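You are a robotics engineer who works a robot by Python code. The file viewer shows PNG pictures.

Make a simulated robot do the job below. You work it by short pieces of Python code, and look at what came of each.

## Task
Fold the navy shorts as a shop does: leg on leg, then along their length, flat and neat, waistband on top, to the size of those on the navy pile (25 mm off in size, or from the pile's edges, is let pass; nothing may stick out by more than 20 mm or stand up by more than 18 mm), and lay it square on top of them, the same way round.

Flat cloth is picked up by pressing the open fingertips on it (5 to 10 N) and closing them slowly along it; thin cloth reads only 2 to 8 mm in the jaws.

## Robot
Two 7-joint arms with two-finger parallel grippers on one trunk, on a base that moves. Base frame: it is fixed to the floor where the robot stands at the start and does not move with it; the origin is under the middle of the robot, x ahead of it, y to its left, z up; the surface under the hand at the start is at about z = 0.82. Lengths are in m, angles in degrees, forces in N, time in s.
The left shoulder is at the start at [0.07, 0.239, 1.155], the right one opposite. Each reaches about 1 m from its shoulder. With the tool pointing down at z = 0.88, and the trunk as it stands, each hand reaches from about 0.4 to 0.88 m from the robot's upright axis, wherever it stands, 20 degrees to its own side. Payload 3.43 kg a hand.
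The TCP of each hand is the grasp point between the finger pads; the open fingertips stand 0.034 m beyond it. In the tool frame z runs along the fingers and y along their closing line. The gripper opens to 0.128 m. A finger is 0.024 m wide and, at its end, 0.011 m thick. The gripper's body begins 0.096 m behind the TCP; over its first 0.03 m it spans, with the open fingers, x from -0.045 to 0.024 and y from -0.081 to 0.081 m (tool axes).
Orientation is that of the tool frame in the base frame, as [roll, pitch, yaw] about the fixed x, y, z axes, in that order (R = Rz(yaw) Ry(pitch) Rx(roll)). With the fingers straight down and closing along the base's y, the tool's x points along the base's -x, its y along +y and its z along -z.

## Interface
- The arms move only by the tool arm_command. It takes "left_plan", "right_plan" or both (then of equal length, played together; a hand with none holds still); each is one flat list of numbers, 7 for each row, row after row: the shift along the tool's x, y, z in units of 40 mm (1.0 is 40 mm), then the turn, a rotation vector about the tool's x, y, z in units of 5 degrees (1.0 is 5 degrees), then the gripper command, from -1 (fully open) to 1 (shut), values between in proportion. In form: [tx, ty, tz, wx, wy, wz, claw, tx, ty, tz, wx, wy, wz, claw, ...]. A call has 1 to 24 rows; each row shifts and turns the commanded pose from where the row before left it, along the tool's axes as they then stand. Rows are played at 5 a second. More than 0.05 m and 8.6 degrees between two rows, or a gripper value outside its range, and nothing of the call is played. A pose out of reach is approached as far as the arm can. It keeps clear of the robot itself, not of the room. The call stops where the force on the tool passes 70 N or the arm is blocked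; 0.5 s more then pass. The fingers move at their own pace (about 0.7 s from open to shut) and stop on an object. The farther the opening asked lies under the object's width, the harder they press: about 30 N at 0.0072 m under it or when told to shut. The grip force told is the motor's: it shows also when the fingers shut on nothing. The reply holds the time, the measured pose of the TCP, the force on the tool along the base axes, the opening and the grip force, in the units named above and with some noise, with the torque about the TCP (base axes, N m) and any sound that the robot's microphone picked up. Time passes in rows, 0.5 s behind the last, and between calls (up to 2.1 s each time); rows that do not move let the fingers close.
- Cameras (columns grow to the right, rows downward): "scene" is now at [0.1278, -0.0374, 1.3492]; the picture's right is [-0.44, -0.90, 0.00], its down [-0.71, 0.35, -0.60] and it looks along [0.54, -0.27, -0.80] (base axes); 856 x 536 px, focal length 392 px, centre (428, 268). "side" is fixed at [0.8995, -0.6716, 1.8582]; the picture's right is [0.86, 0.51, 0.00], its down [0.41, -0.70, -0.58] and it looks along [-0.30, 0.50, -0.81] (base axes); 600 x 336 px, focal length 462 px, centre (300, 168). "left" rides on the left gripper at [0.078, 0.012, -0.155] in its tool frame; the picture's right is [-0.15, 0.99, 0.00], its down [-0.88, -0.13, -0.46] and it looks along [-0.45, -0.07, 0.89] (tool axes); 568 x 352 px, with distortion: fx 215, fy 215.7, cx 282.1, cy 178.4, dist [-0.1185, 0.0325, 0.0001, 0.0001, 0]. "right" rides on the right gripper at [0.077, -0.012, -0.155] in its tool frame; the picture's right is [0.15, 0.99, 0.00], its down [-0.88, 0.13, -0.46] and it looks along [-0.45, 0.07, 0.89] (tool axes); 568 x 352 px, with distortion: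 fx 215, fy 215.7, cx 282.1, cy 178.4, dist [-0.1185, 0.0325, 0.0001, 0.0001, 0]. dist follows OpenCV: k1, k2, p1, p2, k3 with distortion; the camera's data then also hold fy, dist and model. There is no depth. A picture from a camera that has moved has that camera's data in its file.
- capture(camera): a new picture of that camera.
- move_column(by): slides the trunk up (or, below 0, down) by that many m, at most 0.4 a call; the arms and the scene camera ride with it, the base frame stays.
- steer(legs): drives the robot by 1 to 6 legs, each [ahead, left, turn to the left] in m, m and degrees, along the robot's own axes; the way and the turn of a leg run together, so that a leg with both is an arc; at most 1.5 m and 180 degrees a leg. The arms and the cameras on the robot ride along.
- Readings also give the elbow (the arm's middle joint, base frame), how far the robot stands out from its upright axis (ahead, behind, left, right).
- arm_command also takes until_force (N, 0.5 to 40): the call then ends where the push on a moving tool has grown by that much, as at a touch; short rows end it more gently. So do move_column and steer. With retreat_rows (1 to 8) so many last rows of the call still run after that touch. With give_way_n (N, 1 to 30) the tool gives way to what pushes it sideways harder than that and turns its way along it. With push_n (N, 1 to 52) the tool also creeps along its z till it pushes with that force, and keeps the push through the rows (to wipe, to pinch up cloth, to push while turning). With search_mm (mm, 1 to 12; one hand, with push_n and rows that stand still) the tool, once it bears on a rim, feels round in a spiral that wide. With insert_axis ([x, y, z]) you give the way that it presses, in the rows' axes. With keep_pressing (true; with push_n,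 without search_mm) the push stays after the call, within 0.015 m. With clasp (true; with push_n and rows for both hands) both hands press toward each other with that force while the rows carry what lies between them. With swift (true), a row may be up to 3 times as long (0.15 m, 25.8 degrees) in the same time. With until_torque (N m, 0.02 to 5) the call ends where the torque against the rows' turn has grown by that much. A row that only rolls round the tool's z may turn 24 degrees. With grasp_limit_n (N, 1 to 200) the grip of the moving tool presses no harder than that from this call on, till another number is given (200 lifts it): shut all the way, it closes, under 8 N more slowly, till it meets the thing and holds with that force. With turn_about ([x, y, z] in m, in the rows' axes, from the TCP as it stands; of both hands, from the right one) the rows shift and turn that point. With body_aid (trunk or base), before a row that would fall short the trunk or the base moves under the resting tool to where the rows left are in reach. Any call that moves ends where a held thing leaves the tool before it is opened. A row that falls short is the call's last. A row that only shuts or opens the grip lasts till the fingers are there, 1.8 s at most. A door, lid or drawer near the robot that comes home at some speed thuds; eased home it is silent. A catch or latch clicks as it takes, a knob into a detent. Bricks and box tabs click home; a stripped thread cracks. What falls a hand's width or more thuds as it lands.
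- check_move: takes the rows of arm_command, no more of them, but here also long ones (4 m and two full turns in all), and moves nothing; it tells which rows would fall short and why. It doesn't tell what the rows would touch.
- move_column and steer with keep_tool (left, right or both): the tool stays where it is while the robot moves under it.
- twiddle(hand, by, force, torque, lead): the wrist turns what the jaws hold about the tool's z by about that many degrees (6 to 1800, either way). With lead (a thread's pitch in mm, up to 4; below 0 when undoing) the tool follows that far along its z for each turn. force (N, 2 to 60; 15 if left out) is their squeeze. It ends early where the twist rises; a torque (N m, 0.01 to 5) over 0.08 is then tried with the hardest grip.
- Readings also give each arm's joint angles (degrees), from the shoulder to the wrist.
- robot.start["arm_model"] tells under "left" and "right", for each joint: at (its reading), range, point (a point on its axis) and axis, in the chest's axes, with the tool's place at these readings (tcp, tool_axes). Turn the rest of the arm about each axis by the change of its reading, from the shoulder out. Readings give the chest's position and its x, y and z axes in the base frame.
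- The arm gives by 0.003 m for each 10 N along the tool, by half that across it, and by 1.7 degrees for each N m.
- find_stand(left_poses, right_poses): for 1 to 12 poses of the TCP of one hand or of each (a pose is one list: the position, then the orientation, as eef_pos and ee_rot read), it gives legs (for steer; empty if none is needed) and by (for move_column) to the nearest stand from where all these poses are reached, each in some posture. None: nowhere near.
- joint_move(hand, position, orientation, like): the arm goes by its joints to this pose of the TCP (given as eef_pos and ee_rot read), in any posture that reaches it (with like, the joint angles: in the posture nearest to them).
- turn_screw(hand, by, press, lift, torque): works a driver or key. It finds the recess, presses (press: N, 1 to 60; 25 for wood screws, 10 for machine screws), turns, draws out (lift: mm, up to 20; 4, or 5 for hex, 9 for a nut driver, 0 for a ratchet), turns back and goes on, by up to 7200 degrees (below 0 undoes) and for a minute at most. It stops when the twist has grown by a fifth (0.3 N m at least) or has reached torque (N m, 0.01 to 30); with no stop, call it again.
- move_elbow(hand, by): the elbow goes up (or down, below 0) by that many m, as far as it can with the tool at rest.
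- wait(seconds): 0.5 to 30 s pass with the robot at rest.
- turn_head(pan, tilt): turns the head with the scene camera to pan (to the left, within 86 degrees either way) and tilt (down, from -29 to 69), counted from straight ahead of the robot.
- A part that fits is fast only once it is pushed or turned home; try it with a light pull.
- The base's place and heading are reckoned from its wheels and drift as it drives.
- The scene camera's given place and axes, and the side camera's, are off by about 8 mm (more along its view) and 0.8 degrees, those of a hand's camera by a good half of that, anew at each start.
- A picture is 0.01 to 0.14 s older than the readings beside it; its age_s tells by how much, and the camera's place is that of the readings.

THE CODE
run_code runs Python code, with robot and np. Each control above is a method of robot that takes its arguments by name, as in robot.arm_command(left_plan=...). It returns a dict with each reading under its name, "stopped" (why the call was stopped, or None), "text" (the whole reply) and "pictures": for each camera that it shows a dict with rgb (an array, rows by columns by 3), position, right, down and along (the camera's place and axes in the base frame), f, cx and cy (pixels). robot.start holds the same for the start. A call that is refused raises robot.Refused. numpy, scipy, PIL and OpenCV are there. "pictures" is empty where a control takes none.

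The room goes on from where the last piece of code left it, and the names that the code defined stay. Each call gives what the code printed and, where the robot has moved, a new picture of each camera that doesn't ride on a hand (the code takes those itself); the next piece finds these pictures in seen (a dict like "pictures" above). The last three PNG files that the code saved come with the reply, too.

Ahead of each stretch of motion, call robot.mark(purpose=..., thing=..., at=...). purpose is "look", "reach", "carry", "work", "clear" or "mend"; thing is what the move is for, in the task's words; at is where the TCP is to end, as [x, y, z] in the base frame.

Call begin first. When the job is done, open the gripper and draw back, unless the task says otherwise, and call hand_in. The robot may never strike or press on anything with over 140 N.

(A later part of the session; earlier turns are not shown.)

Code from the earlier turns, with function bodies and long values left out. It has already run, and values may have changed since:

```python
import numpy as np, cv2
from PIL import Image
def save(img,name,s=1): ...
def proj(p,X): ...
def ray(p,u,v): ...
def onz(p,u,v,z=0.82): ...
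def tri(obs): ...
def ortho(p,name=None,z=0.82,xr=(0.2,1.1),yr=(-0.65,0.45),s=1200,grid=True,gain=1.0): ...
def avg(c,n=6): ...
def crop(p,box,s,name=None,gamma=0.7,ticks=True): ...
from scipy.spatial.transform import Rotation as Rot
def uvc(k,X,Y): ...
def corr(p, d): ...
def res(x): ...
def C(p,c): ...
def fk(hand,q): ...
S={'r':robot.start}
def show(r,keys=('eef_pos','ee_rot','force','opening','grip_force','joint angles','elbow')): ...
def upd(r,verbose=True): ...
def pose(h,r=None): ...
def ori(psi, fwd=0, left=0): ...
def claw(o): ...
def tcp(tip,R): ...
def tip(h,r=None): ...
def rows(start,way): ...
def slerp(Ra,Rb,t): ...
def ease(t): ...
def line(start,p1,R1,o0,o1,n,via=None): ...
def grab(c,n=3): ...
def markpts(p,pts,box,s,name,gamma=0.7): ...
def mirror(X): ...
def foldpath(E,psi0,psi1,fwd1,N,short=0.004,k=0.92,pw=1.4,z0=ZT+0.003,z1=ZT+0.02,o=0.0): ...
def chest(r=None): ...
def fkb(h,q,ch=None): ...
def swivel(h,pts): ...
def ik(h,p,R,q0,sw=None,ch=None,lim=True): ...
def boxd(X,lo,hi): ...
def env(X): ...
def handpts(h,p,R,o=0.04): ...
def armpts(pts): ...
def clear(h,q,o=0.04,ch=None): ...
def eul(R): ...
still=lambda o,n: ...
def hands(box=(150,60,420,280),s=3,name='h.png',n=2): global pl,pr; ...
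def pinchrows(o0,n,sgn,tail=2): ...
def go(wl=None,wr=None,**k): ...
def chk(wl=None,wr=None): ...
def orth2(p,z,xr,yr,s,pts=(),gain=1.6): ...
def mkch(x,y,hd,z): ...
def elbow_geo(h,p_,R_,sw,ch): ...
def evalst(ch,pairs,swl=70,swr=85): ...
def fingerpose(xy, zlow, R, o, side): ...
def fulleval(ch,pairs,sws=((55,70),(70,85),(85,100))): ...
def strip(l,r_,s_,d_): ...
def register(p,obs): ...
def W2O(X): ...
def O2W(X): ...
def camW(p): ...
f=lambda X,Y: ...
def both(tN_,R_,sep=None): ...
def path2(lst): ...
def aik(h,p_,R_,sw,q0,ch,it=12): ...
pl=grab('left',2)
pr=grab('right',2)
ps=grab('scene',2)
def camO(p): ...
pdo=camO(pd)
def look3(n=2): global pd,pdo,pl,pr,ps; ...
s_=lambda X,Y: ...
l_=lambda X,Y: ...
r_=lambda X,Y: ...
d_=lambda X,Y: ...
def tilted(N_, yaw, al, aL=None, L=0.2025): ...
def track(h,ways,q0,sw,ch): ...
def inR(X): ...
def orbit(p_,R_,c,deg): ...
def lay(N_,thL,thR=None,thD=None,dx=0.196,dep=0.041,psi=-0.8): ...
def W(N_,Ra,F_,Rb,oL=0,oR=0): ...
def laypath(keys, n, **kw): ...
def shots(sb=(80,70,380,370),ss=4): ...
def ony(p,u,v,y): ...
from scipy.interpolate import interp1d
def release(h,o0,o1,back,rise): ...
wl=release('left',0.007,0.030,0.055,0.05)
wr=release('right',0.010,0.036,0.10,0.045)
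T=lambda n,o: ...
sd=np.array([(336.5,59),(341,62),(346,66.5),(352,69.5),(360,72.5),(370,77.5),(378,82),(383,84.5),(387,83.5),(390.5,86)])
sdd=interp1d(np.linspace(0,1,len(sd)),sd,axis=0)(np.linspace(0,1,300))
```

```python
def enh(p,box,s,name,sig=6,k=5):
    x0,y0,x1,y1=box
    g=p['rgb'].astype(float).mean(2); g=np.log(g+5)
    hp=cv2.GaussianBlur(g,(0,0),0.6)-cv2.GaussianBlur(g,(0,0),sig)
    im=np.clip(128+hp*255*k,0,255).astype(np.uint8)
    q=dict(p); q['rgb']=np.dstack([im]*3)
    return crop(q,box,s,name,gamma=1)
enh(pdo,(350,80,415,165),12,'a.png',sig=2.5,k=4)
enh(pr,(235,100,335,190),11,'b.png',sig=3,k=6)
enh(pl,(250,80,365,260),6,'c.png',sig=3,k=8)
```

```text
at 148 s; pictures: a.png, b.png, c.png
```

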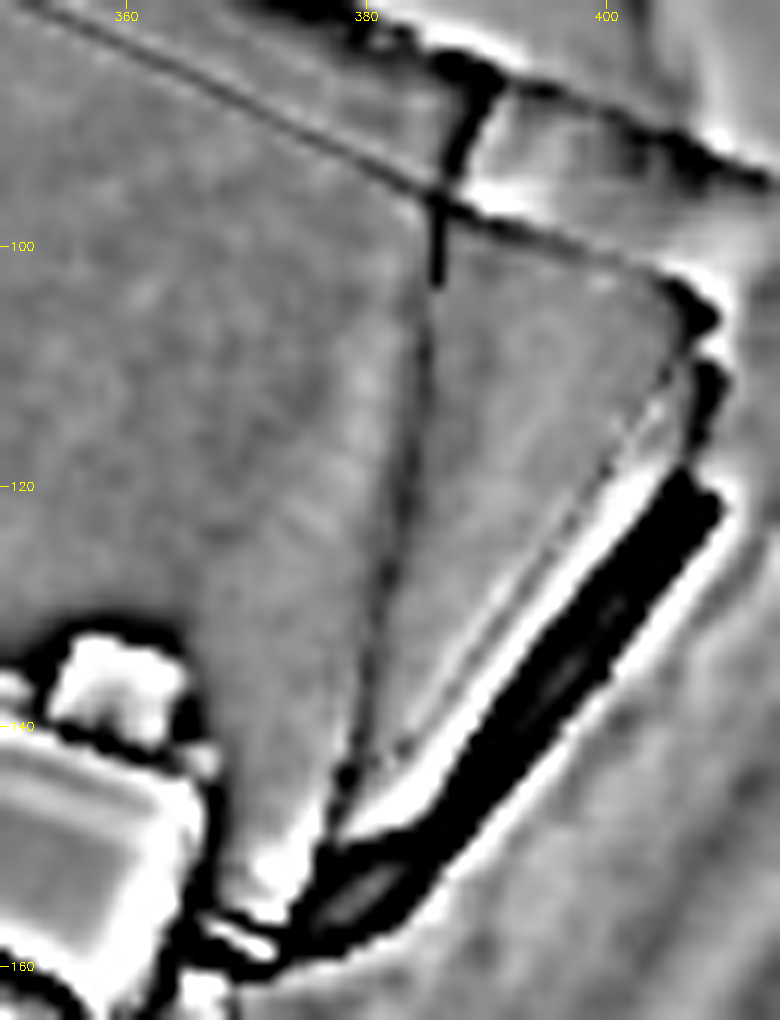

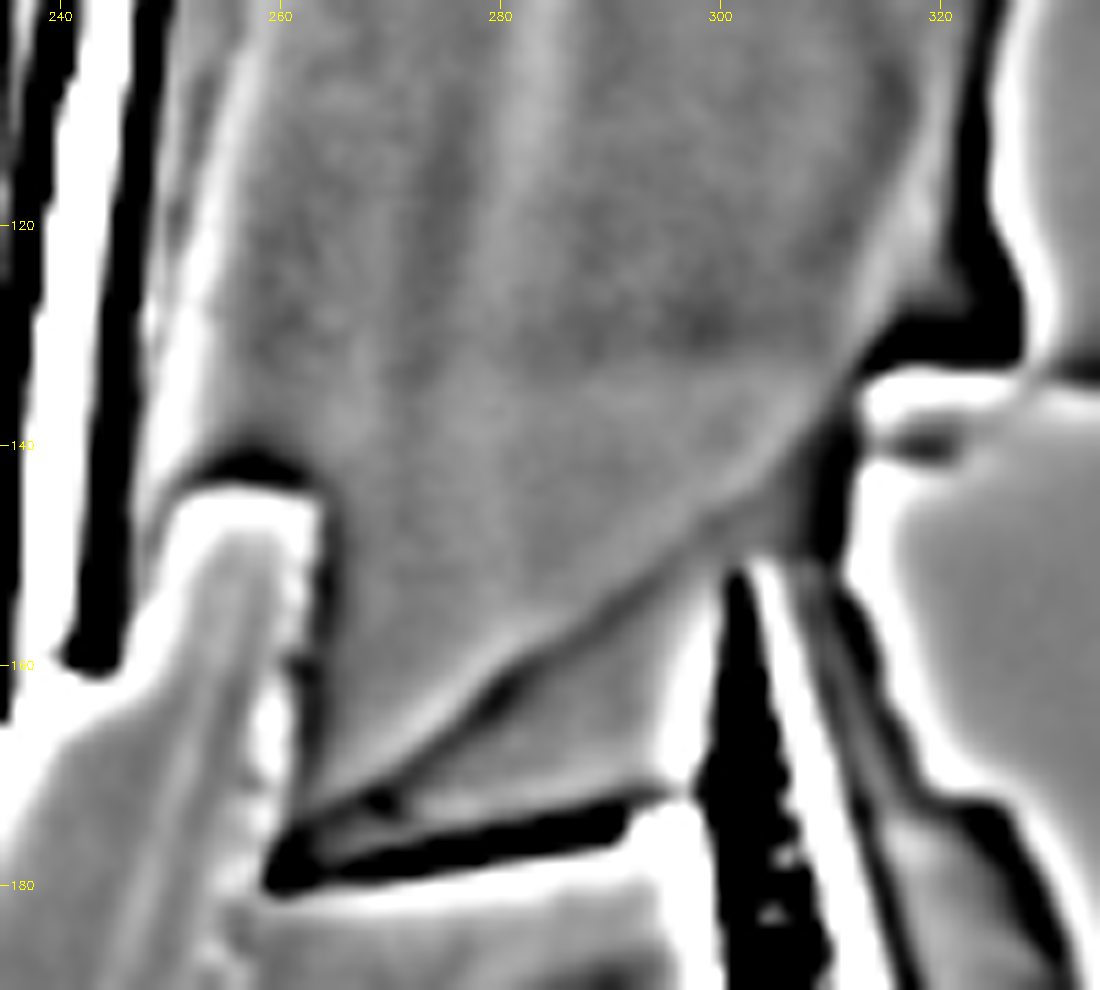

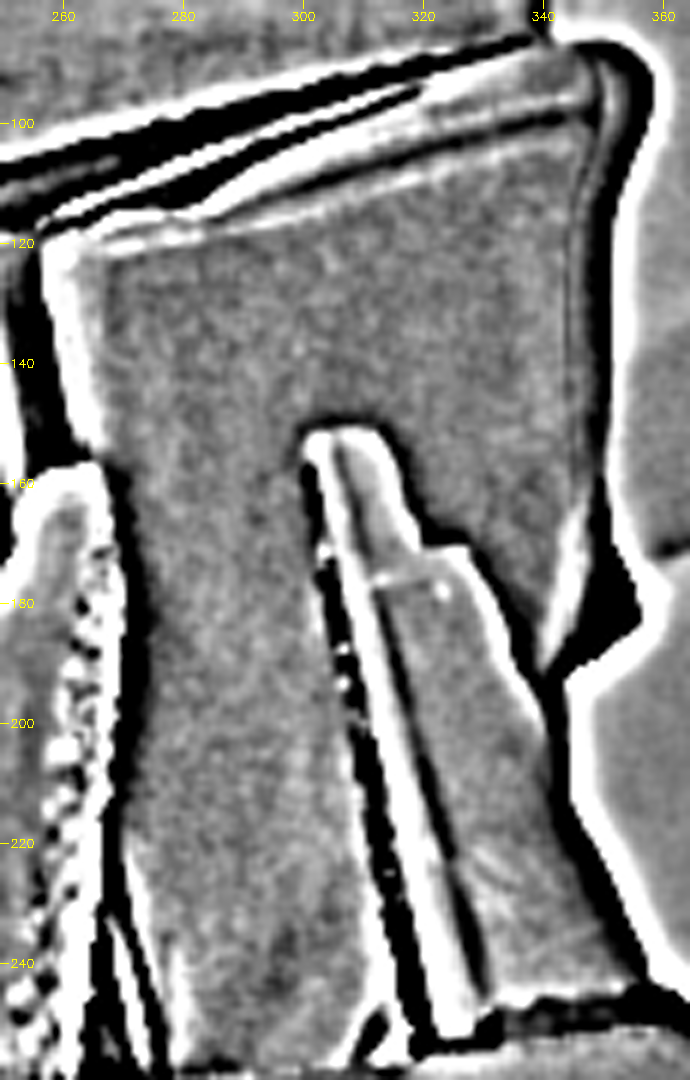

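```python
def curve(pa,A,pb,B):
    B=np.array(B,float); Bd=interp1d(np.linspace(0,1,len(B)),B,axis=0)(np.linspace(0,1,400))
    for u,v in A:
        best=min(((np.abs(np.concatenate(tri([(pa,u,v),(pb,a,b)])[1])).sum(),a,b) for a,b in Bd))
        print((u,v),np.round(best,1),tri([(pa,u,v),(pb,best[1],best[2])])[0])
E_r=[(313,134),(308,139),(301,146),(292,152.5),(283,158.5),(276,165),(269,171),(262,175)]
E_s=[(386,95),(385.8,103),(384.5,112),(383,122),(381,133),(379,142),(377,150),(374,156),(371,159)]
curve(pr,E_r,pdo,E_s)
print('seam'); 
curve(pl,[(348,100),(345.5,115),(344,130),(344.5,145)],ps,[(200,303),(203,297),(208,292),(215,287),(222,282),(230,273),(240,262),(249,252)])
print('fly'); 
curve(pl,[(340,99.5),(325,102),(310,106),(295,111)],ps,[(207,295),(220,301),(235,307),(250,312),(265,317),(282,322.5)])
print('near edge')
curve(pl,[(257,119),(262,117.5),(270,115.5),(280,115),(286,112),(293,106),(305,100),(320,93)],ps,[(306,336),(300,334),(293,330),(287,327),(278,327),(265,324.5),(250,319),(235,316),(215,310)])
```

```text
(313, 134) [  0.  385.9 100. ] [0.643 0.275 0.866]
(308, 139) [  0.  385.3 106.5] [0.653 0.25  0.866]
(301, 146) [  0.  384.  115.1] [0.664 0.215 0.869]
(292, 152.5) [  0.  382.7 123.6] [0.674 0.185 0.867]
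(283, 158.5) [  0.  381.3 131.3] [0.682 0.158 0.866]
(276, 165) [  0.  380.  137.6] [0.689 0.134 0.868]
(269, 171) [  0.  378.7 143.2] [0.695 0.113 0.87 ]
(262, 175) [  0.  377.6 147.7] [0.698 0.098 0.868]
seam
(348, 100) [  0.  205.7 294.3] [0.448 0.316 0.87 ]
(345.5, 115) [  0.  217.5 285.2] [0.476 0.31  0.866]
(344, 130) [  0.  227.9 275.4] [0.505 0.307 0.863]
(344.5, 145) [  0.  237.7 264.5] [0.535 0.302 0.864]
fly
(340, 99.5) [  0.  222.9 302.1] [0.439 0.265 0.878]
(325, 102) [  0.  251.2 312.4] [0.429 0.19  0.892]
(310, 106) [  0.  272.2 319.3] [0.425 0.141 0.9  ]
(295, 111) [  1.9 282.  322.5] [0.428 0.128 0.887]
near edge
(257, 119) [  0.3 306.  336. ] [0.426 0.083 0.866]
(262, 117.5) [  0.  302.5 334.8] [0.426 0.09  0.868]
(270, 115.5) [  0.  297.3 332.5] [0.426 0.099 0.871]
(280, 115) [  0.  289.5 328.2] [0.43  0.119 0.87 ]
(286, 112) [  0.  273.7 326.2] [0.438 0.167 0.838]
(293, 106) [  0.  276.  326.6] [0.424 0.142 0.873]
(305, 100) [  0.  263.  323.8] [0.422 0.167 0.875]
(320, 93) [  0.  254.3 320.6] [0.414 0.173 0.896]
at 148 s; pictures: none, as the robot has not moved
```

```python
enh(pdo,(283,52,363,132),12,'a.png',sig=2.5,k=5)
enh(ps,(180,270,320,350),9,'b.png',sig=3,k=7)
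crop(pr,(240,0,360,70),9,'c.png',0.55)
```

```text
at 148 s; pictures: a.png, b.png, c.png
```

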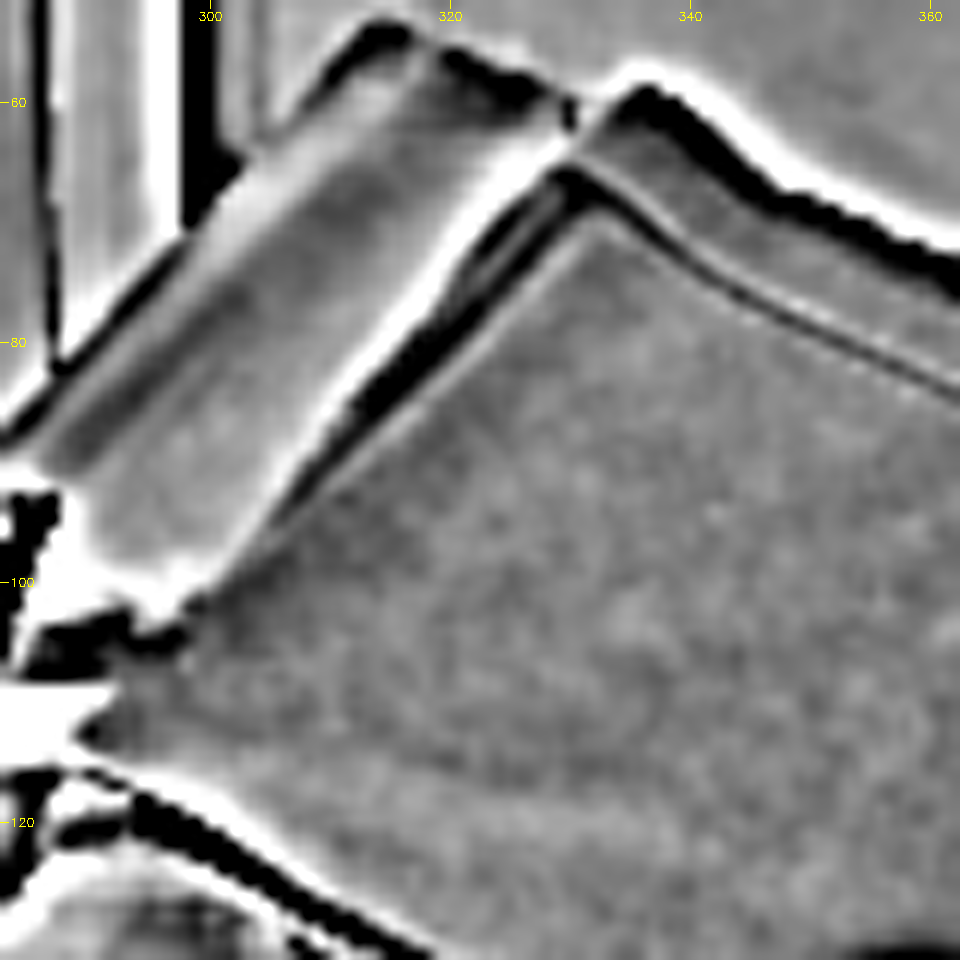

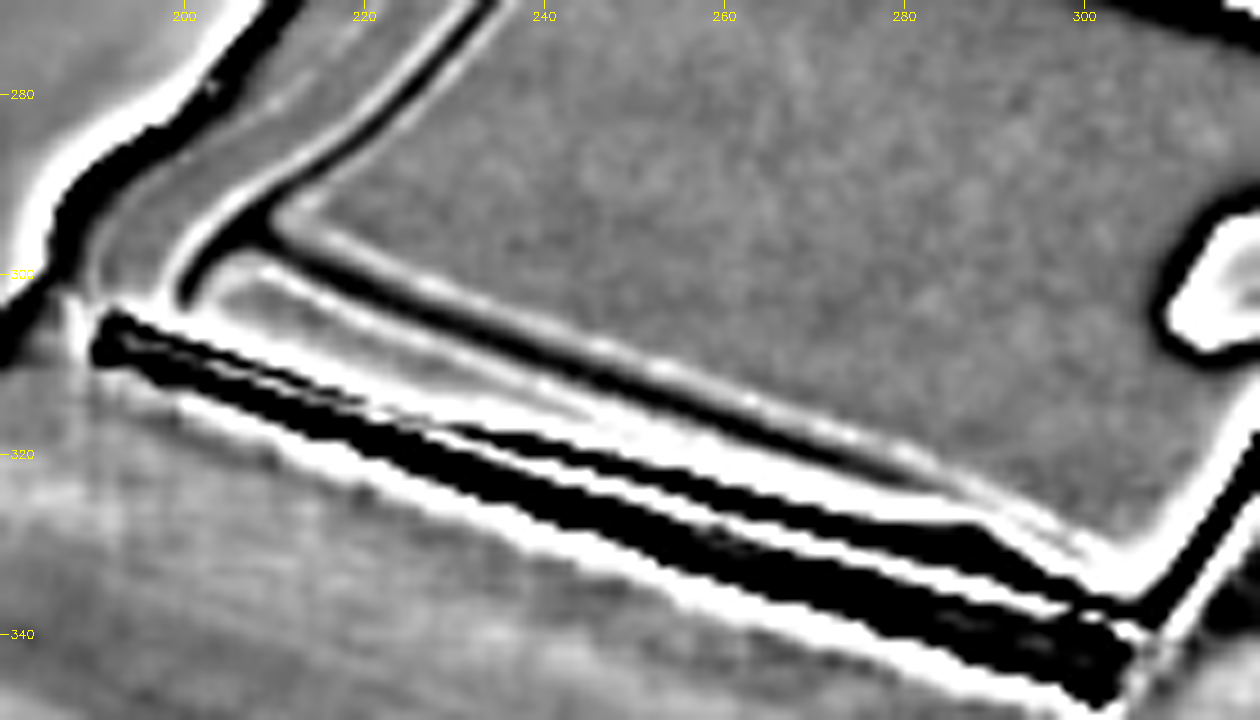

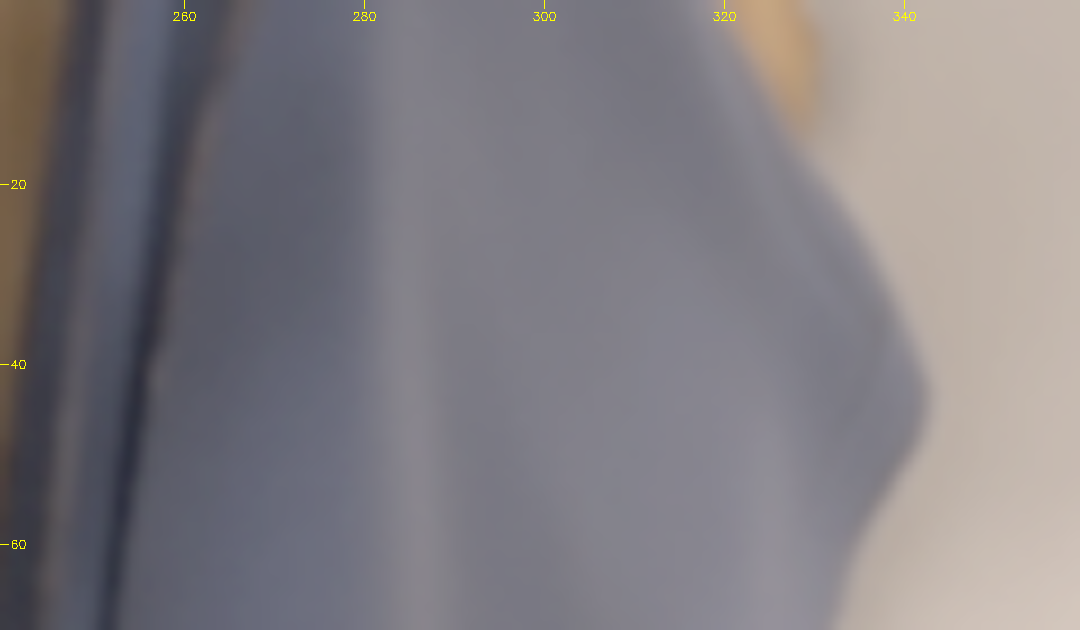

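```python
F_s=[(334,65),(331.5,68),(326,74),(320,80.5),(314,86.5),(308,92.5),(303,98),(298,104)]
F_c=[(208,295.5),(220,301.5),(235,307.3),(250,312.5),(265,317.5),(280,322.5)]
curve(ps,F_c,pdo,F_s)
print('seam')
curve(ps,[(203,297.5),(208,293),(215,287.5),(222,282),(230,273.5),(240,262),(248,253)],pdo,[(328,65),(331.5,67.5),(336,70.5),(341,74.3),(350,79),(362,84.3),(375,90.5),(386,96)])
T('seam cross',[(ps,207.5,295),(pl,348.5,98.5),(pdo,331.5,67.7)])
print('tube silhouette in right cam at x=0.435')
def onx(p,u,v,x):
    d=ray(p,u,v); t=(x-p['position'][0])/d[0]; return p['position']+t*d
for u,v in [(321,0),(328,15),(335,26),(340,36),(342.7,44)]: print(onx(pr,u,v,0.432),onx(pr,u,v,0.44))
```

```text
(208, 295.5) [  0.  331.5  67.9] [0.445 0.305 0.875]
(220, 301.5) [  0.  326.2  73.8] [0.442 0.277 0.871]
(235, 307.3) [  0.  319.9  80.6] [0.439 0.242 0.871]
(250, 312.5) [  0.  313.5  87. ] [0.437 0.206 0.872]
(265, 317.5) [  0.  307.1  93.5] [0.435 0.172 0.874]
(280, 322.5) [  0.  301.2 100.2] [0.434 0.139 0.875]
seam
(203, 297.5) [  0.  362.7  84.6] [0.504 0.444 0.717]
(208, 293) [  0.  361.4  84. ] [0.508 0.42  0.743]
(215, 287.5) [  0.  328.4  65.3] [0.449 0.273 0.911]
(222, 282) [  0.  334.3  69.3] [0.468 0.276 0.902]
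(230, 273.5) [  0.  329.9  66.4] [0.469 0.241 0.942]
(240, 262) [  0.  362.7  84.6] [0.551 0.313 0.85 ]
(248, 253) [  0.  370.2  88.2] [0.578 0.31  0.851]
seam cross [0.445 0.305 0.876] [array([0.1, 0.4]), array([0.1, 0.3]), array([ 0.1, -0.1])]
tube silhouette in right cam at x=0.435
[0.432 0.204 0.873] [0.44  0.19  0.879]
[0.432 0.252 0.87 ] [0.44  0.236 0.876]
[0.432 0.296 0.871] [0.44  0.278 0.877]
[0.432 0.343 0.869] [0.44  0.323 0.875]
[0.432 0.388 0.865] [0.44  0.366 0.871]
at 148 s; pictures: none, as the robot has not moved
```

```python
def oriR(th,sl=12,psi=-0.8): return Rot.from_euler('x',th,degrees=True)*Rot.from_euler('y',sl,degrees=True)*ori(psi)
RL=ori(-0.8,0,38); RR=oriR(42,10)
TL=np.array([0.441,0.318,0.905]); TR=np.array([0.630,0.292,0.897])
pL,pR=pose('left'),pose('right')
wl=line(pL,tcp(TL,RL),RL,0.03,0.0,11,via=(pL[0]+tcp(TL,RL))/2+[0,0.02,0.035])
wr=line(pR,tcp(TR,RR),RR,0.036,0.0,11,via=(pR[0]+tcp(TR,RR))/2+[0,0.02,0.035])
dl=[(tcp(np.array([0.441,0.342,0.860]),RL),RL,0)]; dr=[(tcp(np.array([0.638,0.342,0.845]),RR),RR,0)]
chk(wl+dl,wr+dr)
print(np.round([w[0]+w[1].apply([0,0,.034]) for w in wr],3))
```

```text
every row is in reach
[[0.659 0.059 0.926]
 [0.657 0.081 0.928]
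 [0.654 0.107 0.93 ]
 [0.651 0.135 0.93 ]
 [0.647 0.163 0.929]
 [0.644 0.192 0.926]
 [0.64  0.218 0.921]
 [0.637 0.243 0.915]
 [0.634 0.263 0.909]
 [0.632 0.28  0.902]
 [0.63  0.292 0.897]]
at 148 s; pictures: scene, side
```

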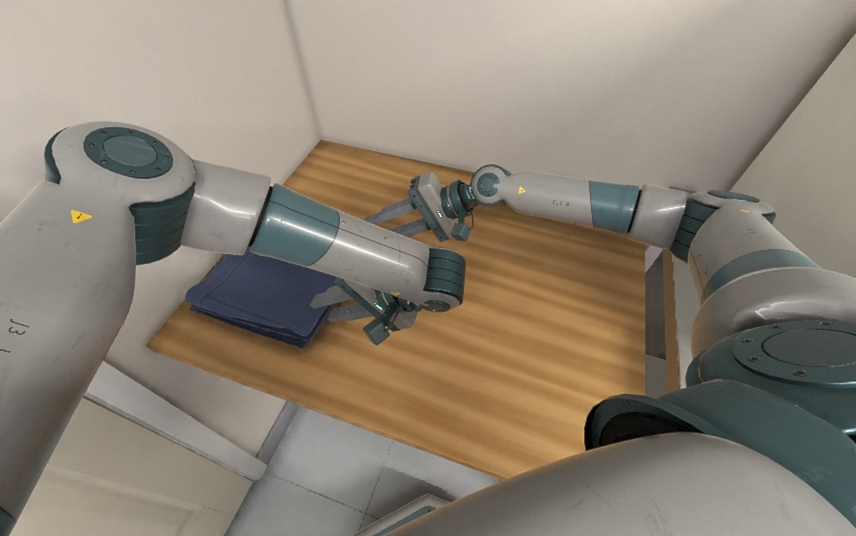

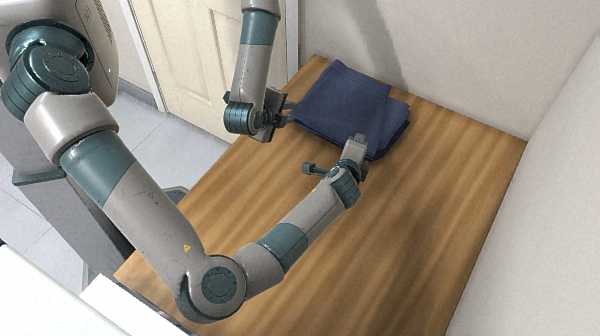

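```python
ch=chest(); r=S['r']
kq=[k for k in r if 'joint' in k]; print(kq)
q=np.array(r['left_joint angles'] if 'left_joint angles' in r else r[kq[0]])
pp,RRm,pts,ax=fkb('left',q,ch); s0=swivel('left',pts); print(pp,s0,pts[3])
for qq in ([103.4, 12.8, -120.0, 96.8, -109.8, 86.7, -137.3],[94.0, -4.3, -125.1, 98.2, -114.5, 97.3, -116.1],[83.9, -14.2, -129.3, 90.4, -116.3, 99.7, -109.6]):
    pts=fkb('left',np.array(qq),ch)[2]; print('earlier swivel',swivel('left',pts))
for th in (38,45):
  Rx=ori(-0.8,0,th)
  for sw in (s0-10,s0,s0+10):
    o=aik('left',tcp(np.array([0.441,0.342,0.86]),Rx),Rx,sw,q,ch,it=30); print(th,round(sw),np.round(o[0]),round(o[1],4),'elbow',o[2][3],'wrist',o[2][5])
```

```text
['left_joint angles', 'right_joint angles', "left joints allow a turn about the tool's z of", "right joints allow a turn about the tool's z of"]
[0.458 0.023 0.952] 64.49827273809197 [0.335 0.097 1.288]
earlier swivel 60.94666915362188
earlier swivel 59.571887040922824
earlier swivel 62.38893334672302
38 54 [  90.   12. -132.   86. -120.   73. -134.] 0.0 elbow [0.204 0.271 1.294] wrist [0.441 0.176 1.073]
38 64 [  85.   15. -122.   86. -126.   79. -138.] 0.0 elbow [0.182 0.283 1.262] wrist [0.441 0.176 1.073]
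38 74 [  80.   18. -113.   86. -132.   85. -143.] 0.0 elbow [0.163 0.289 1.228] wrist [0.441 0.176 1.073]
45 54 [  88.    9. -132.   86. -126.   79. -130.] 0.0001 elbow [0.216 0.259 1.279] wrist [0.441 0.151 1.051]
45 64 [  83.   13. -123.   86. -132.   85. -134.] 0.0002 elbow [0.194 0.272 1.248] wrist [0.441 0.151 1.051]
45 74 [  78.   16. -114.   86. -138.   90. -140.] 0.0 elbow [0.173 0.279 1.214] wrist [0.441 0.151 1.051]
at 148 s; pictures: none, as the robot has not moved
```

```python
PL0,PR0,PS0,PD0=pl,pr,ps,pdo   # pictures before the pats
RL=ori(-0.8,0,42)
wl=line(pL,tcp(TL,RL),RL,0.03,0.0,11,via=(pL[0]+tcp(TL,RL))/2+[0,0.02,0.035])
robot.mark(purpose='reach',thing='raised waistband corners of the navy shorts',at=[float(x) for x in wl[-1][0]])
r=go(wl,wr)
look3(4)
crop(ps,(160,180,400,370),5,'a.png',0.5)
Image.fromarray(np.hstack([crop(pl,(180,60,380,260),4,gamma=.55),crop(pr,(180,60,380,260),4,gamma=.55)])).save('b.png')
print(tip('left'),tip('right'))
```

```text
t 151.4 stopped: None
  left {'eef_pos': [0.4416, 0.2963, 0.9307], 'ee_rot': [138.1, -0.6, 179.3], 'force': [-1.6, -1.0, 0.4], 'opening': 0.0, 'grip_force': 22.6, 'joint angles': [92.7, 11.8, -127.5, 93.4, -122.0, 82.7, -130.6], 'elbow': [0.203, 0.271, 1.312]}
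  right {'eef_pos': [0.6359, 0.27, 0.9226], 'ee_rot': [137.7, -7.9, -173.9], 'force': [0.5, -0.2, -0.5], 'opening': 0.0, 'grip_force': 23.2, 'joint angles': [66.3, 17.0, -77.0, 59.7, -92.9, 43.8, -107.7], 'elbow': [0.612, -0.218, 1.151]}
  base [0.0508, -0.2879, 43.2] chest [0.0551, -0.2835, 1.312] out [0.83, 0.3, 0.38, 0.42]
[0.442 0.319 0.905] [0.63  0.292 0.898]
at 151 s; pictures: scene, side, a.png, b.png
```

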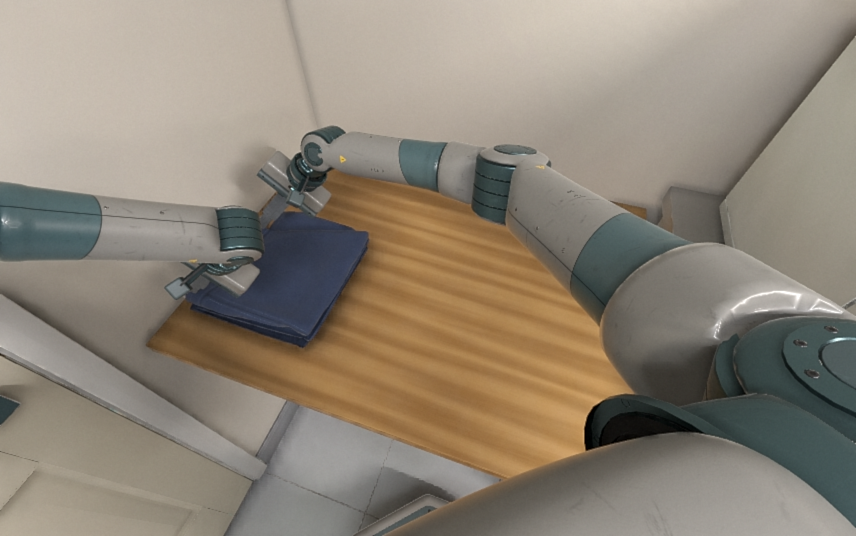

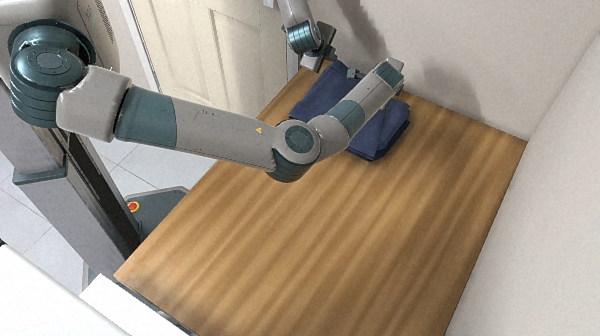

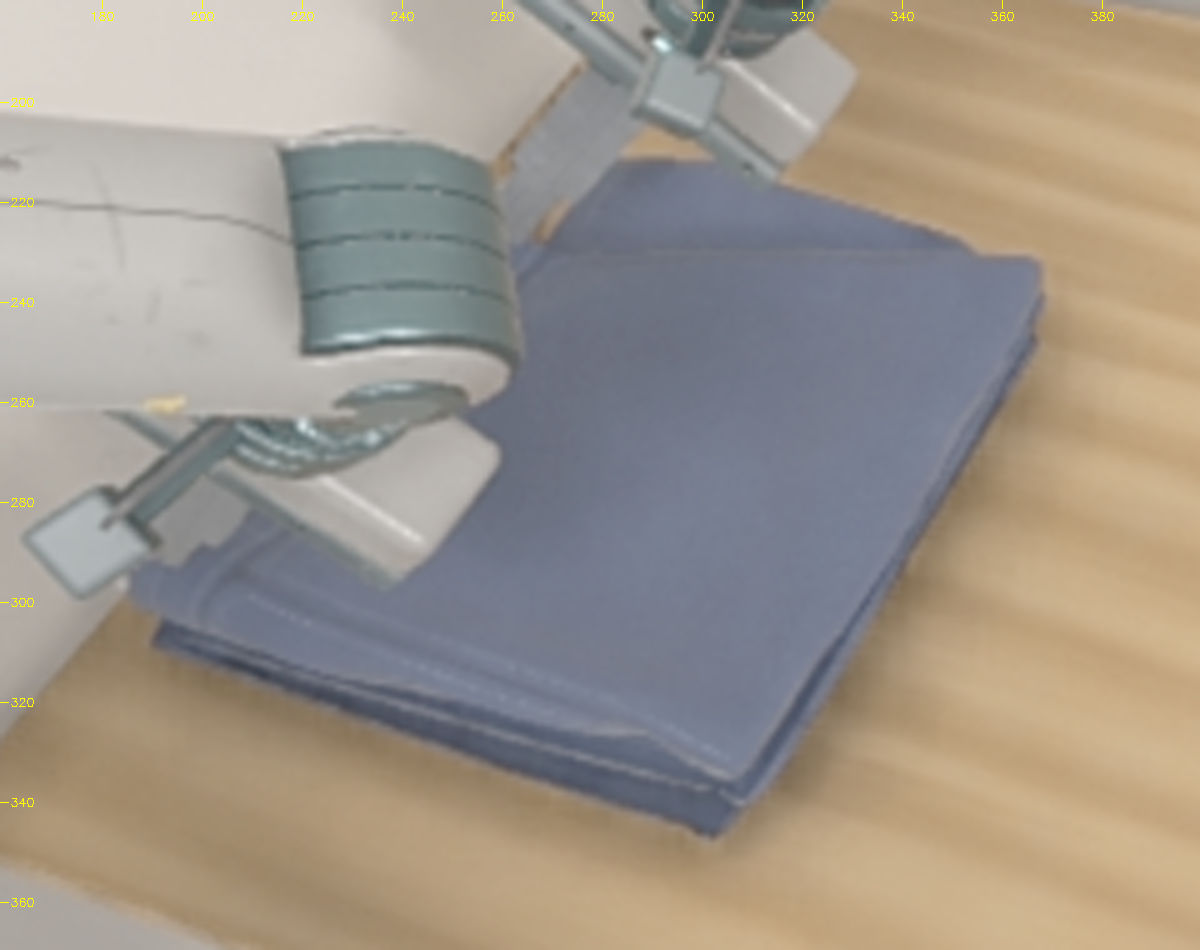

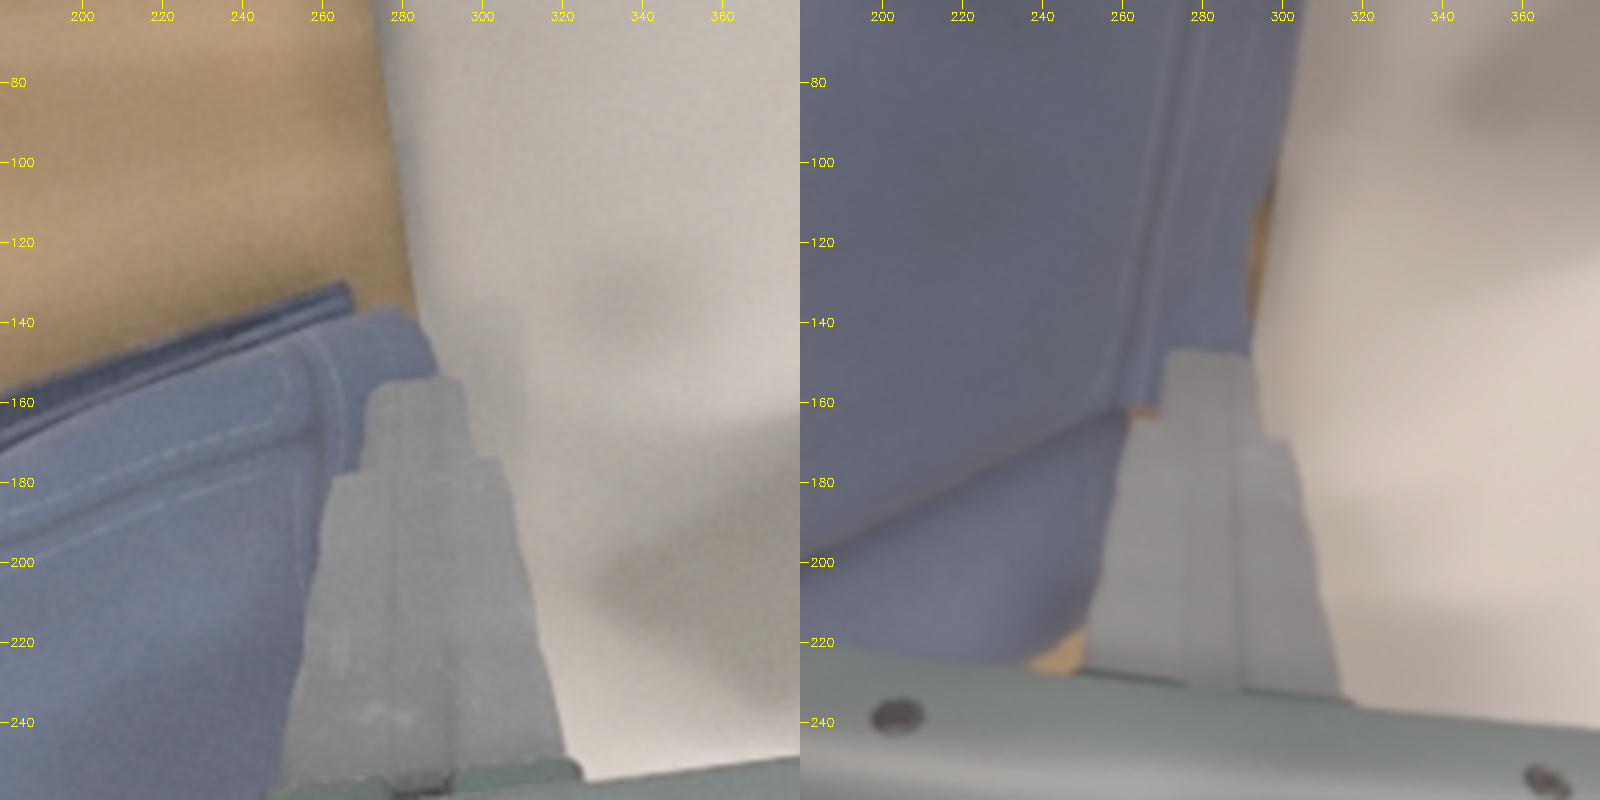

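```python
T('seam cross',[(pl,257,168),(PS0,207.5,295),(PL0,348.5,98.5),(PD0,331.5,67.7)])
T('seam far end',[(pr,264,161),(PD0,386,96),(PR0,313.5,133.5)])
kl=[(0.441,0.327,0.897),(0.441,0.335,0.887),(0.441,0.339,0.877),(0.441,0.340,0.869),(0.441,0.340,0.863),(0.441,0.340,0.859)]
kr=[(0.630,0.303,0.890),(0.631,0.316,0.881),(0.633,0.328,0.871),(0.635,0.335,0.862),(0.636,0.337,0.855),(0.636,0.337,0.850)]
wl=[(tcp(np.array(k),RL),RL,0) for k in kl]; wr=[(tcp(np.array(k),RR),RR,0) for k in kr]
robot.mark(purpose='work',thing='press the waistband corners of the navy shorts flat',at=[float(x) for x in wl[-1][0]])
r=go(wl,wr,until_force=10)
look3(4)
crop(ps,(160,180,400,370),5,'a.png',0.5)
Image.fromarray(np.hstack([crop(pl,(180,60,380,260),4,gamma=.55),crop(pr,(180,60,380,260),4,gamma=.55)])).save('b.png')
print(tip('left'),tip('right'))
```

```text
seam cross [0.445 0.306 0.875] [array([-1. ,  0.2]), array([-0.3,  0.3]), array([0.1, 0.2]), array([ 0.2, -0.2])]
seam far end [0.64  0.297 0.861] [array([-3.1, -1.6]), array([1.6, 0.1]), array([ 1.3, -1.3])]
t 154.9 stopped: stopped in row 6 (right hand): the force on the tool changed by as much as was asked; the commanded pose now lies on the row's line, as far along as the tool got
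  left {'eef_pos': [0.4415, 0.3173, 0.8902], 'ee_rot': [138.0, -0.6, 179.3], 'force': [-2.2, -1.2, 2.8], 'opening': 0.0, 'grip_force': 22.8, 'joint angles': [86.6, 13.3, -125.5, 87.7, -127.2, 81.6, -133.8], 'elbow': [0.194, 0.276, 1.269]}
  right {'eef_pos': [0.6427, 0.3165, 0.8848], 'ee_rot': [137.5, -8.0, -173.8], 'force': [0.8, -1.6, 2.1], 'opening': 0.0, 'grip_force': 23.6, 'joint angles': [65.3, 4.5, -72.1, 34.9, -85.5, 44.4, -126.6], 'elbow': [0.554, -0.146, 1.143]}
  base [0.0508, -0.288, 43.2] chest [0.0546, -0.2838, 1.313] out [0.87, 0.3, 0.39, 0.33]
[0.442 0.34  0.865] [0.637 0.339 0.86 ]
at 155 s; pictures: scene, side, a.png, b.png
```

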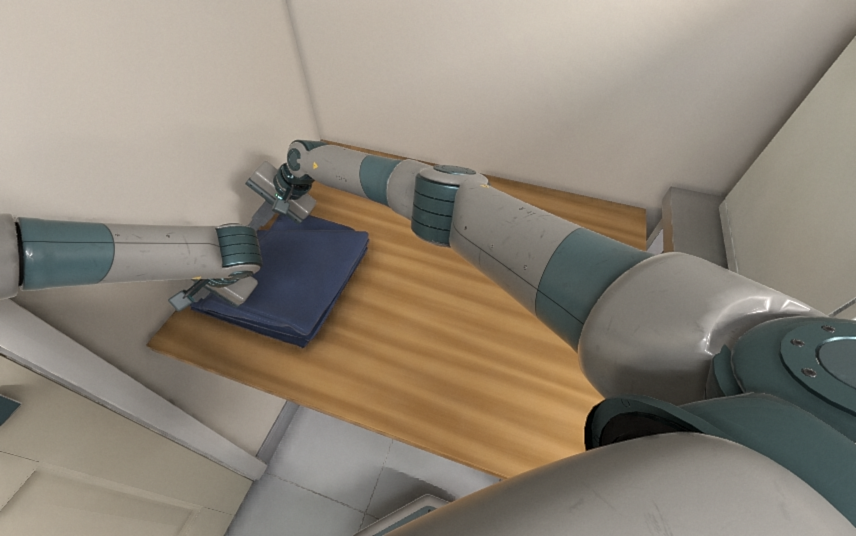

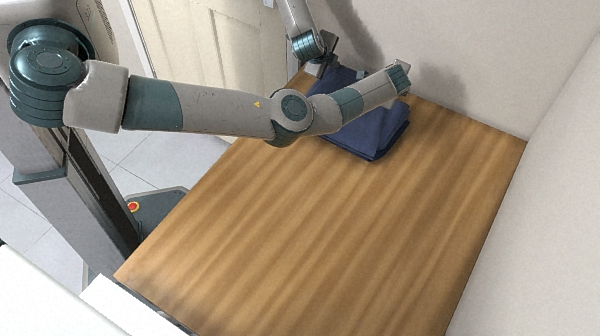

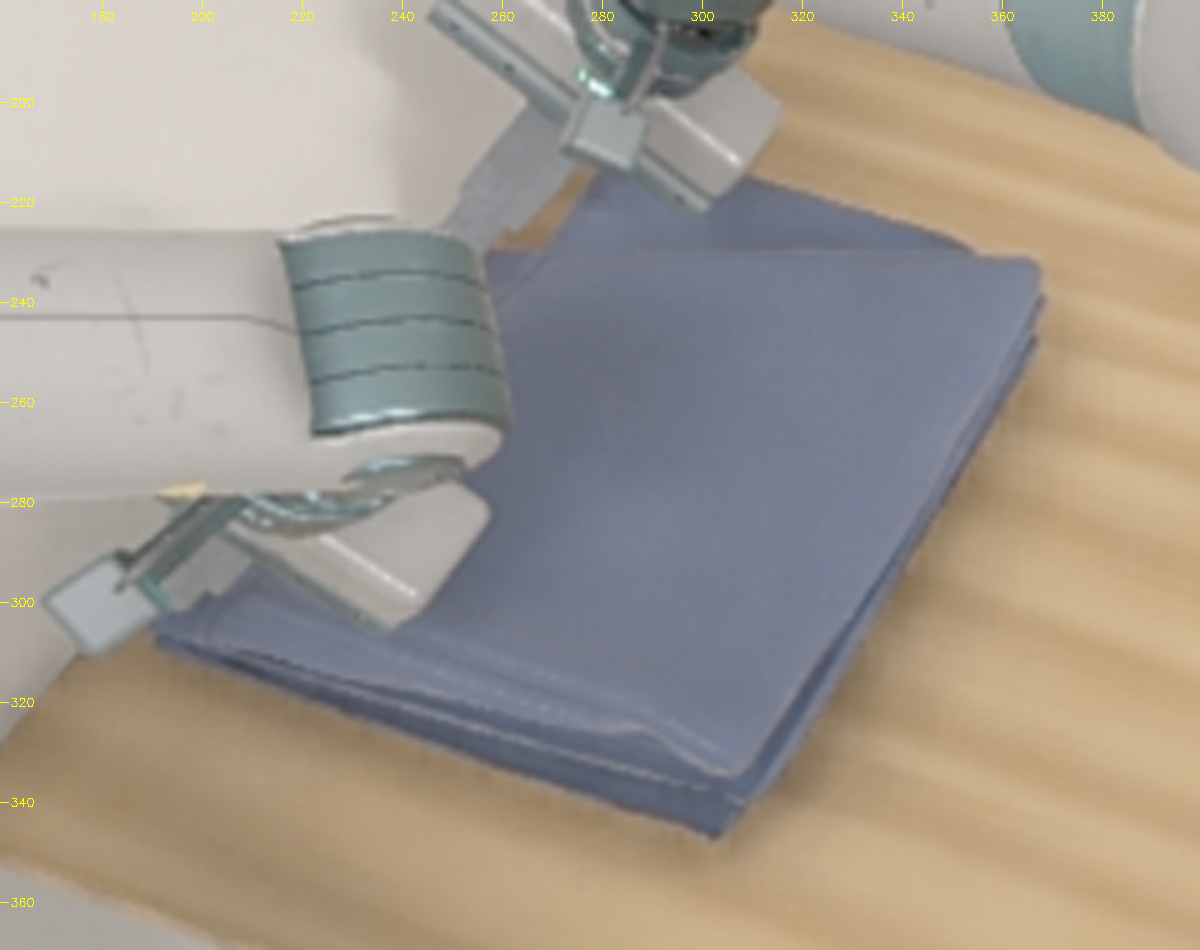

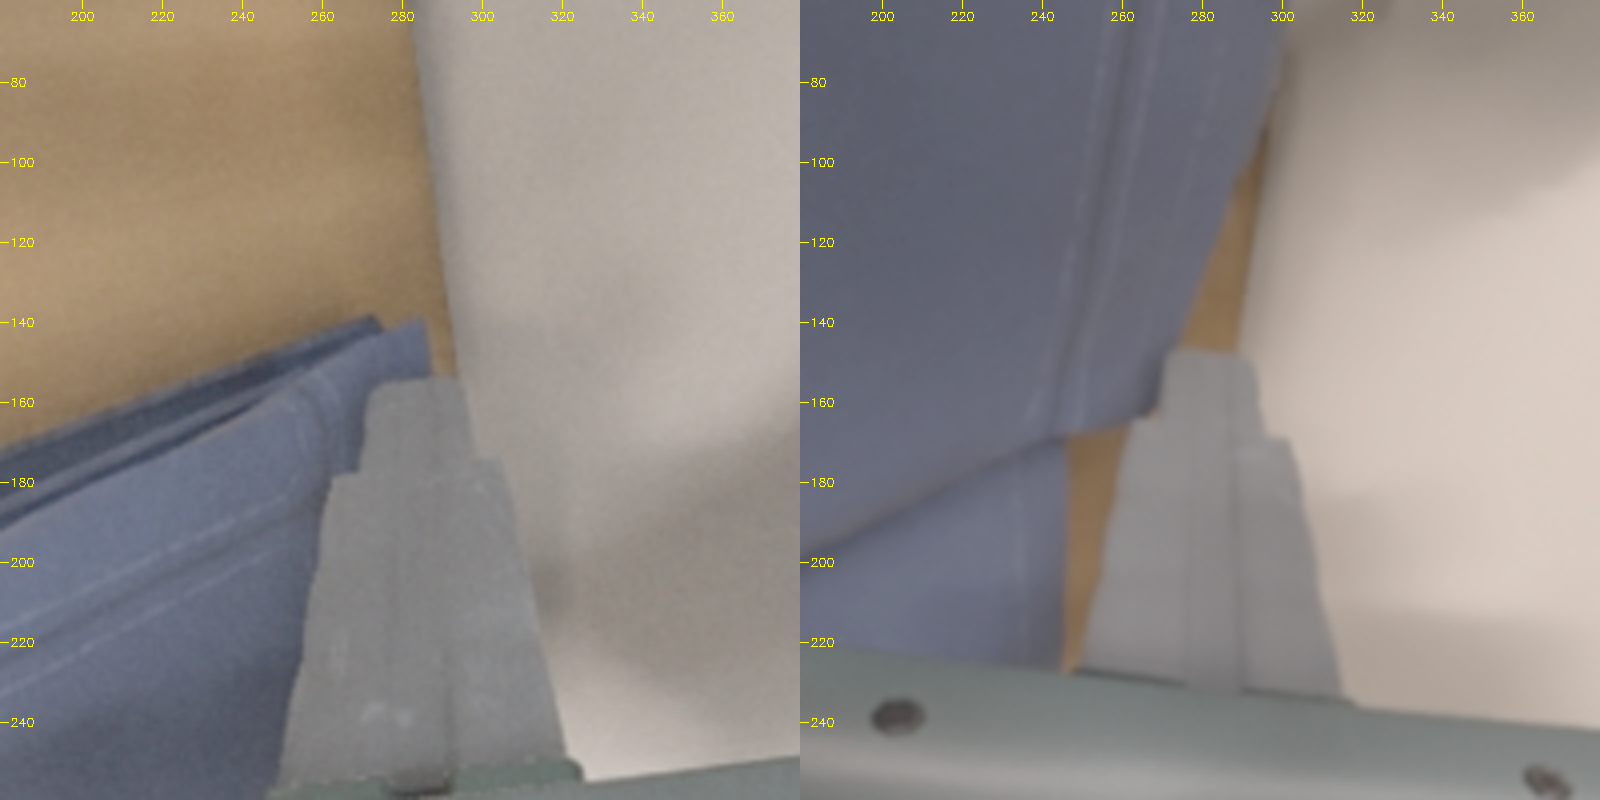

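```python
pL,pR=pose('left'),pose('right')
TL=np.array([0.441,0.262,0.922]); TR=np.array([0.640,0.255,0.930])
wl=line(pL,tcp(TL,RL),RL,0,0,6,via=pL[0]+[0,-0.012,0.045])
wr=line(pR,tcp(TR,RR),RR,0,0,6,via=pR[0]+[0,-0.012,0.055])
robot.mark(purpose='clear',thing='waistband corners of the navy shorts',at=[float(x) for x in wl[-1][0]])
r=go(wl,wr)
look3(6)
crop(ps,(160,180,400,370),5,'a.png',0.5)
Image.fromarray(np.hstack([crop(pl,(180,60,380,260),4,gamma=.55),crop(pr,(180,0,380,200),4,gamma=.55)])).save('b.png')
crop(pdo,(275,45,425,175),7,'c.png',0.5)
print(tip('left'),tip('right'))
```

```text
t 157.5 stopped: None
  left {'eef_pos': [0.4408, 0.2394, 0.9465], 'ee_rot': [138.1, -0.6, 179.3], 'force': [-0.6, -0.9, 0.4], 'opening': 0.0, 'grip_force': 22.6, 'joint angles': [91.1, 9.9, -122.2, 98.6, -121.8, 91.0, -126.9], 'elbow': [0.216, 0.261, 1.305]}
  right {'eef_pos': [0.6448, 0.2309, 0.9535], 'ee_rot': [137.7, -7.9, -173.9], 'force': [0.9, -0.6, -0.9], 'opening': 0.0, 'grip_force': 23.6, 'joint angles': [67.6, 24.0, -77.5, 70.2, -94.4, 45.1, -102.2], 'elbow': [0.639, -0.262, 1.166]}
  base [0.0508, -0.288, 43.2] chest [0.0553, -0.2838, 1.3133] out [0.81, 0.3, 0.36, 0.47]
[0.441 0.262 0.921] [0.639 0.253 0.929]
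at 157 s; pictures: scene, side, a.png, b.png, c.png
```

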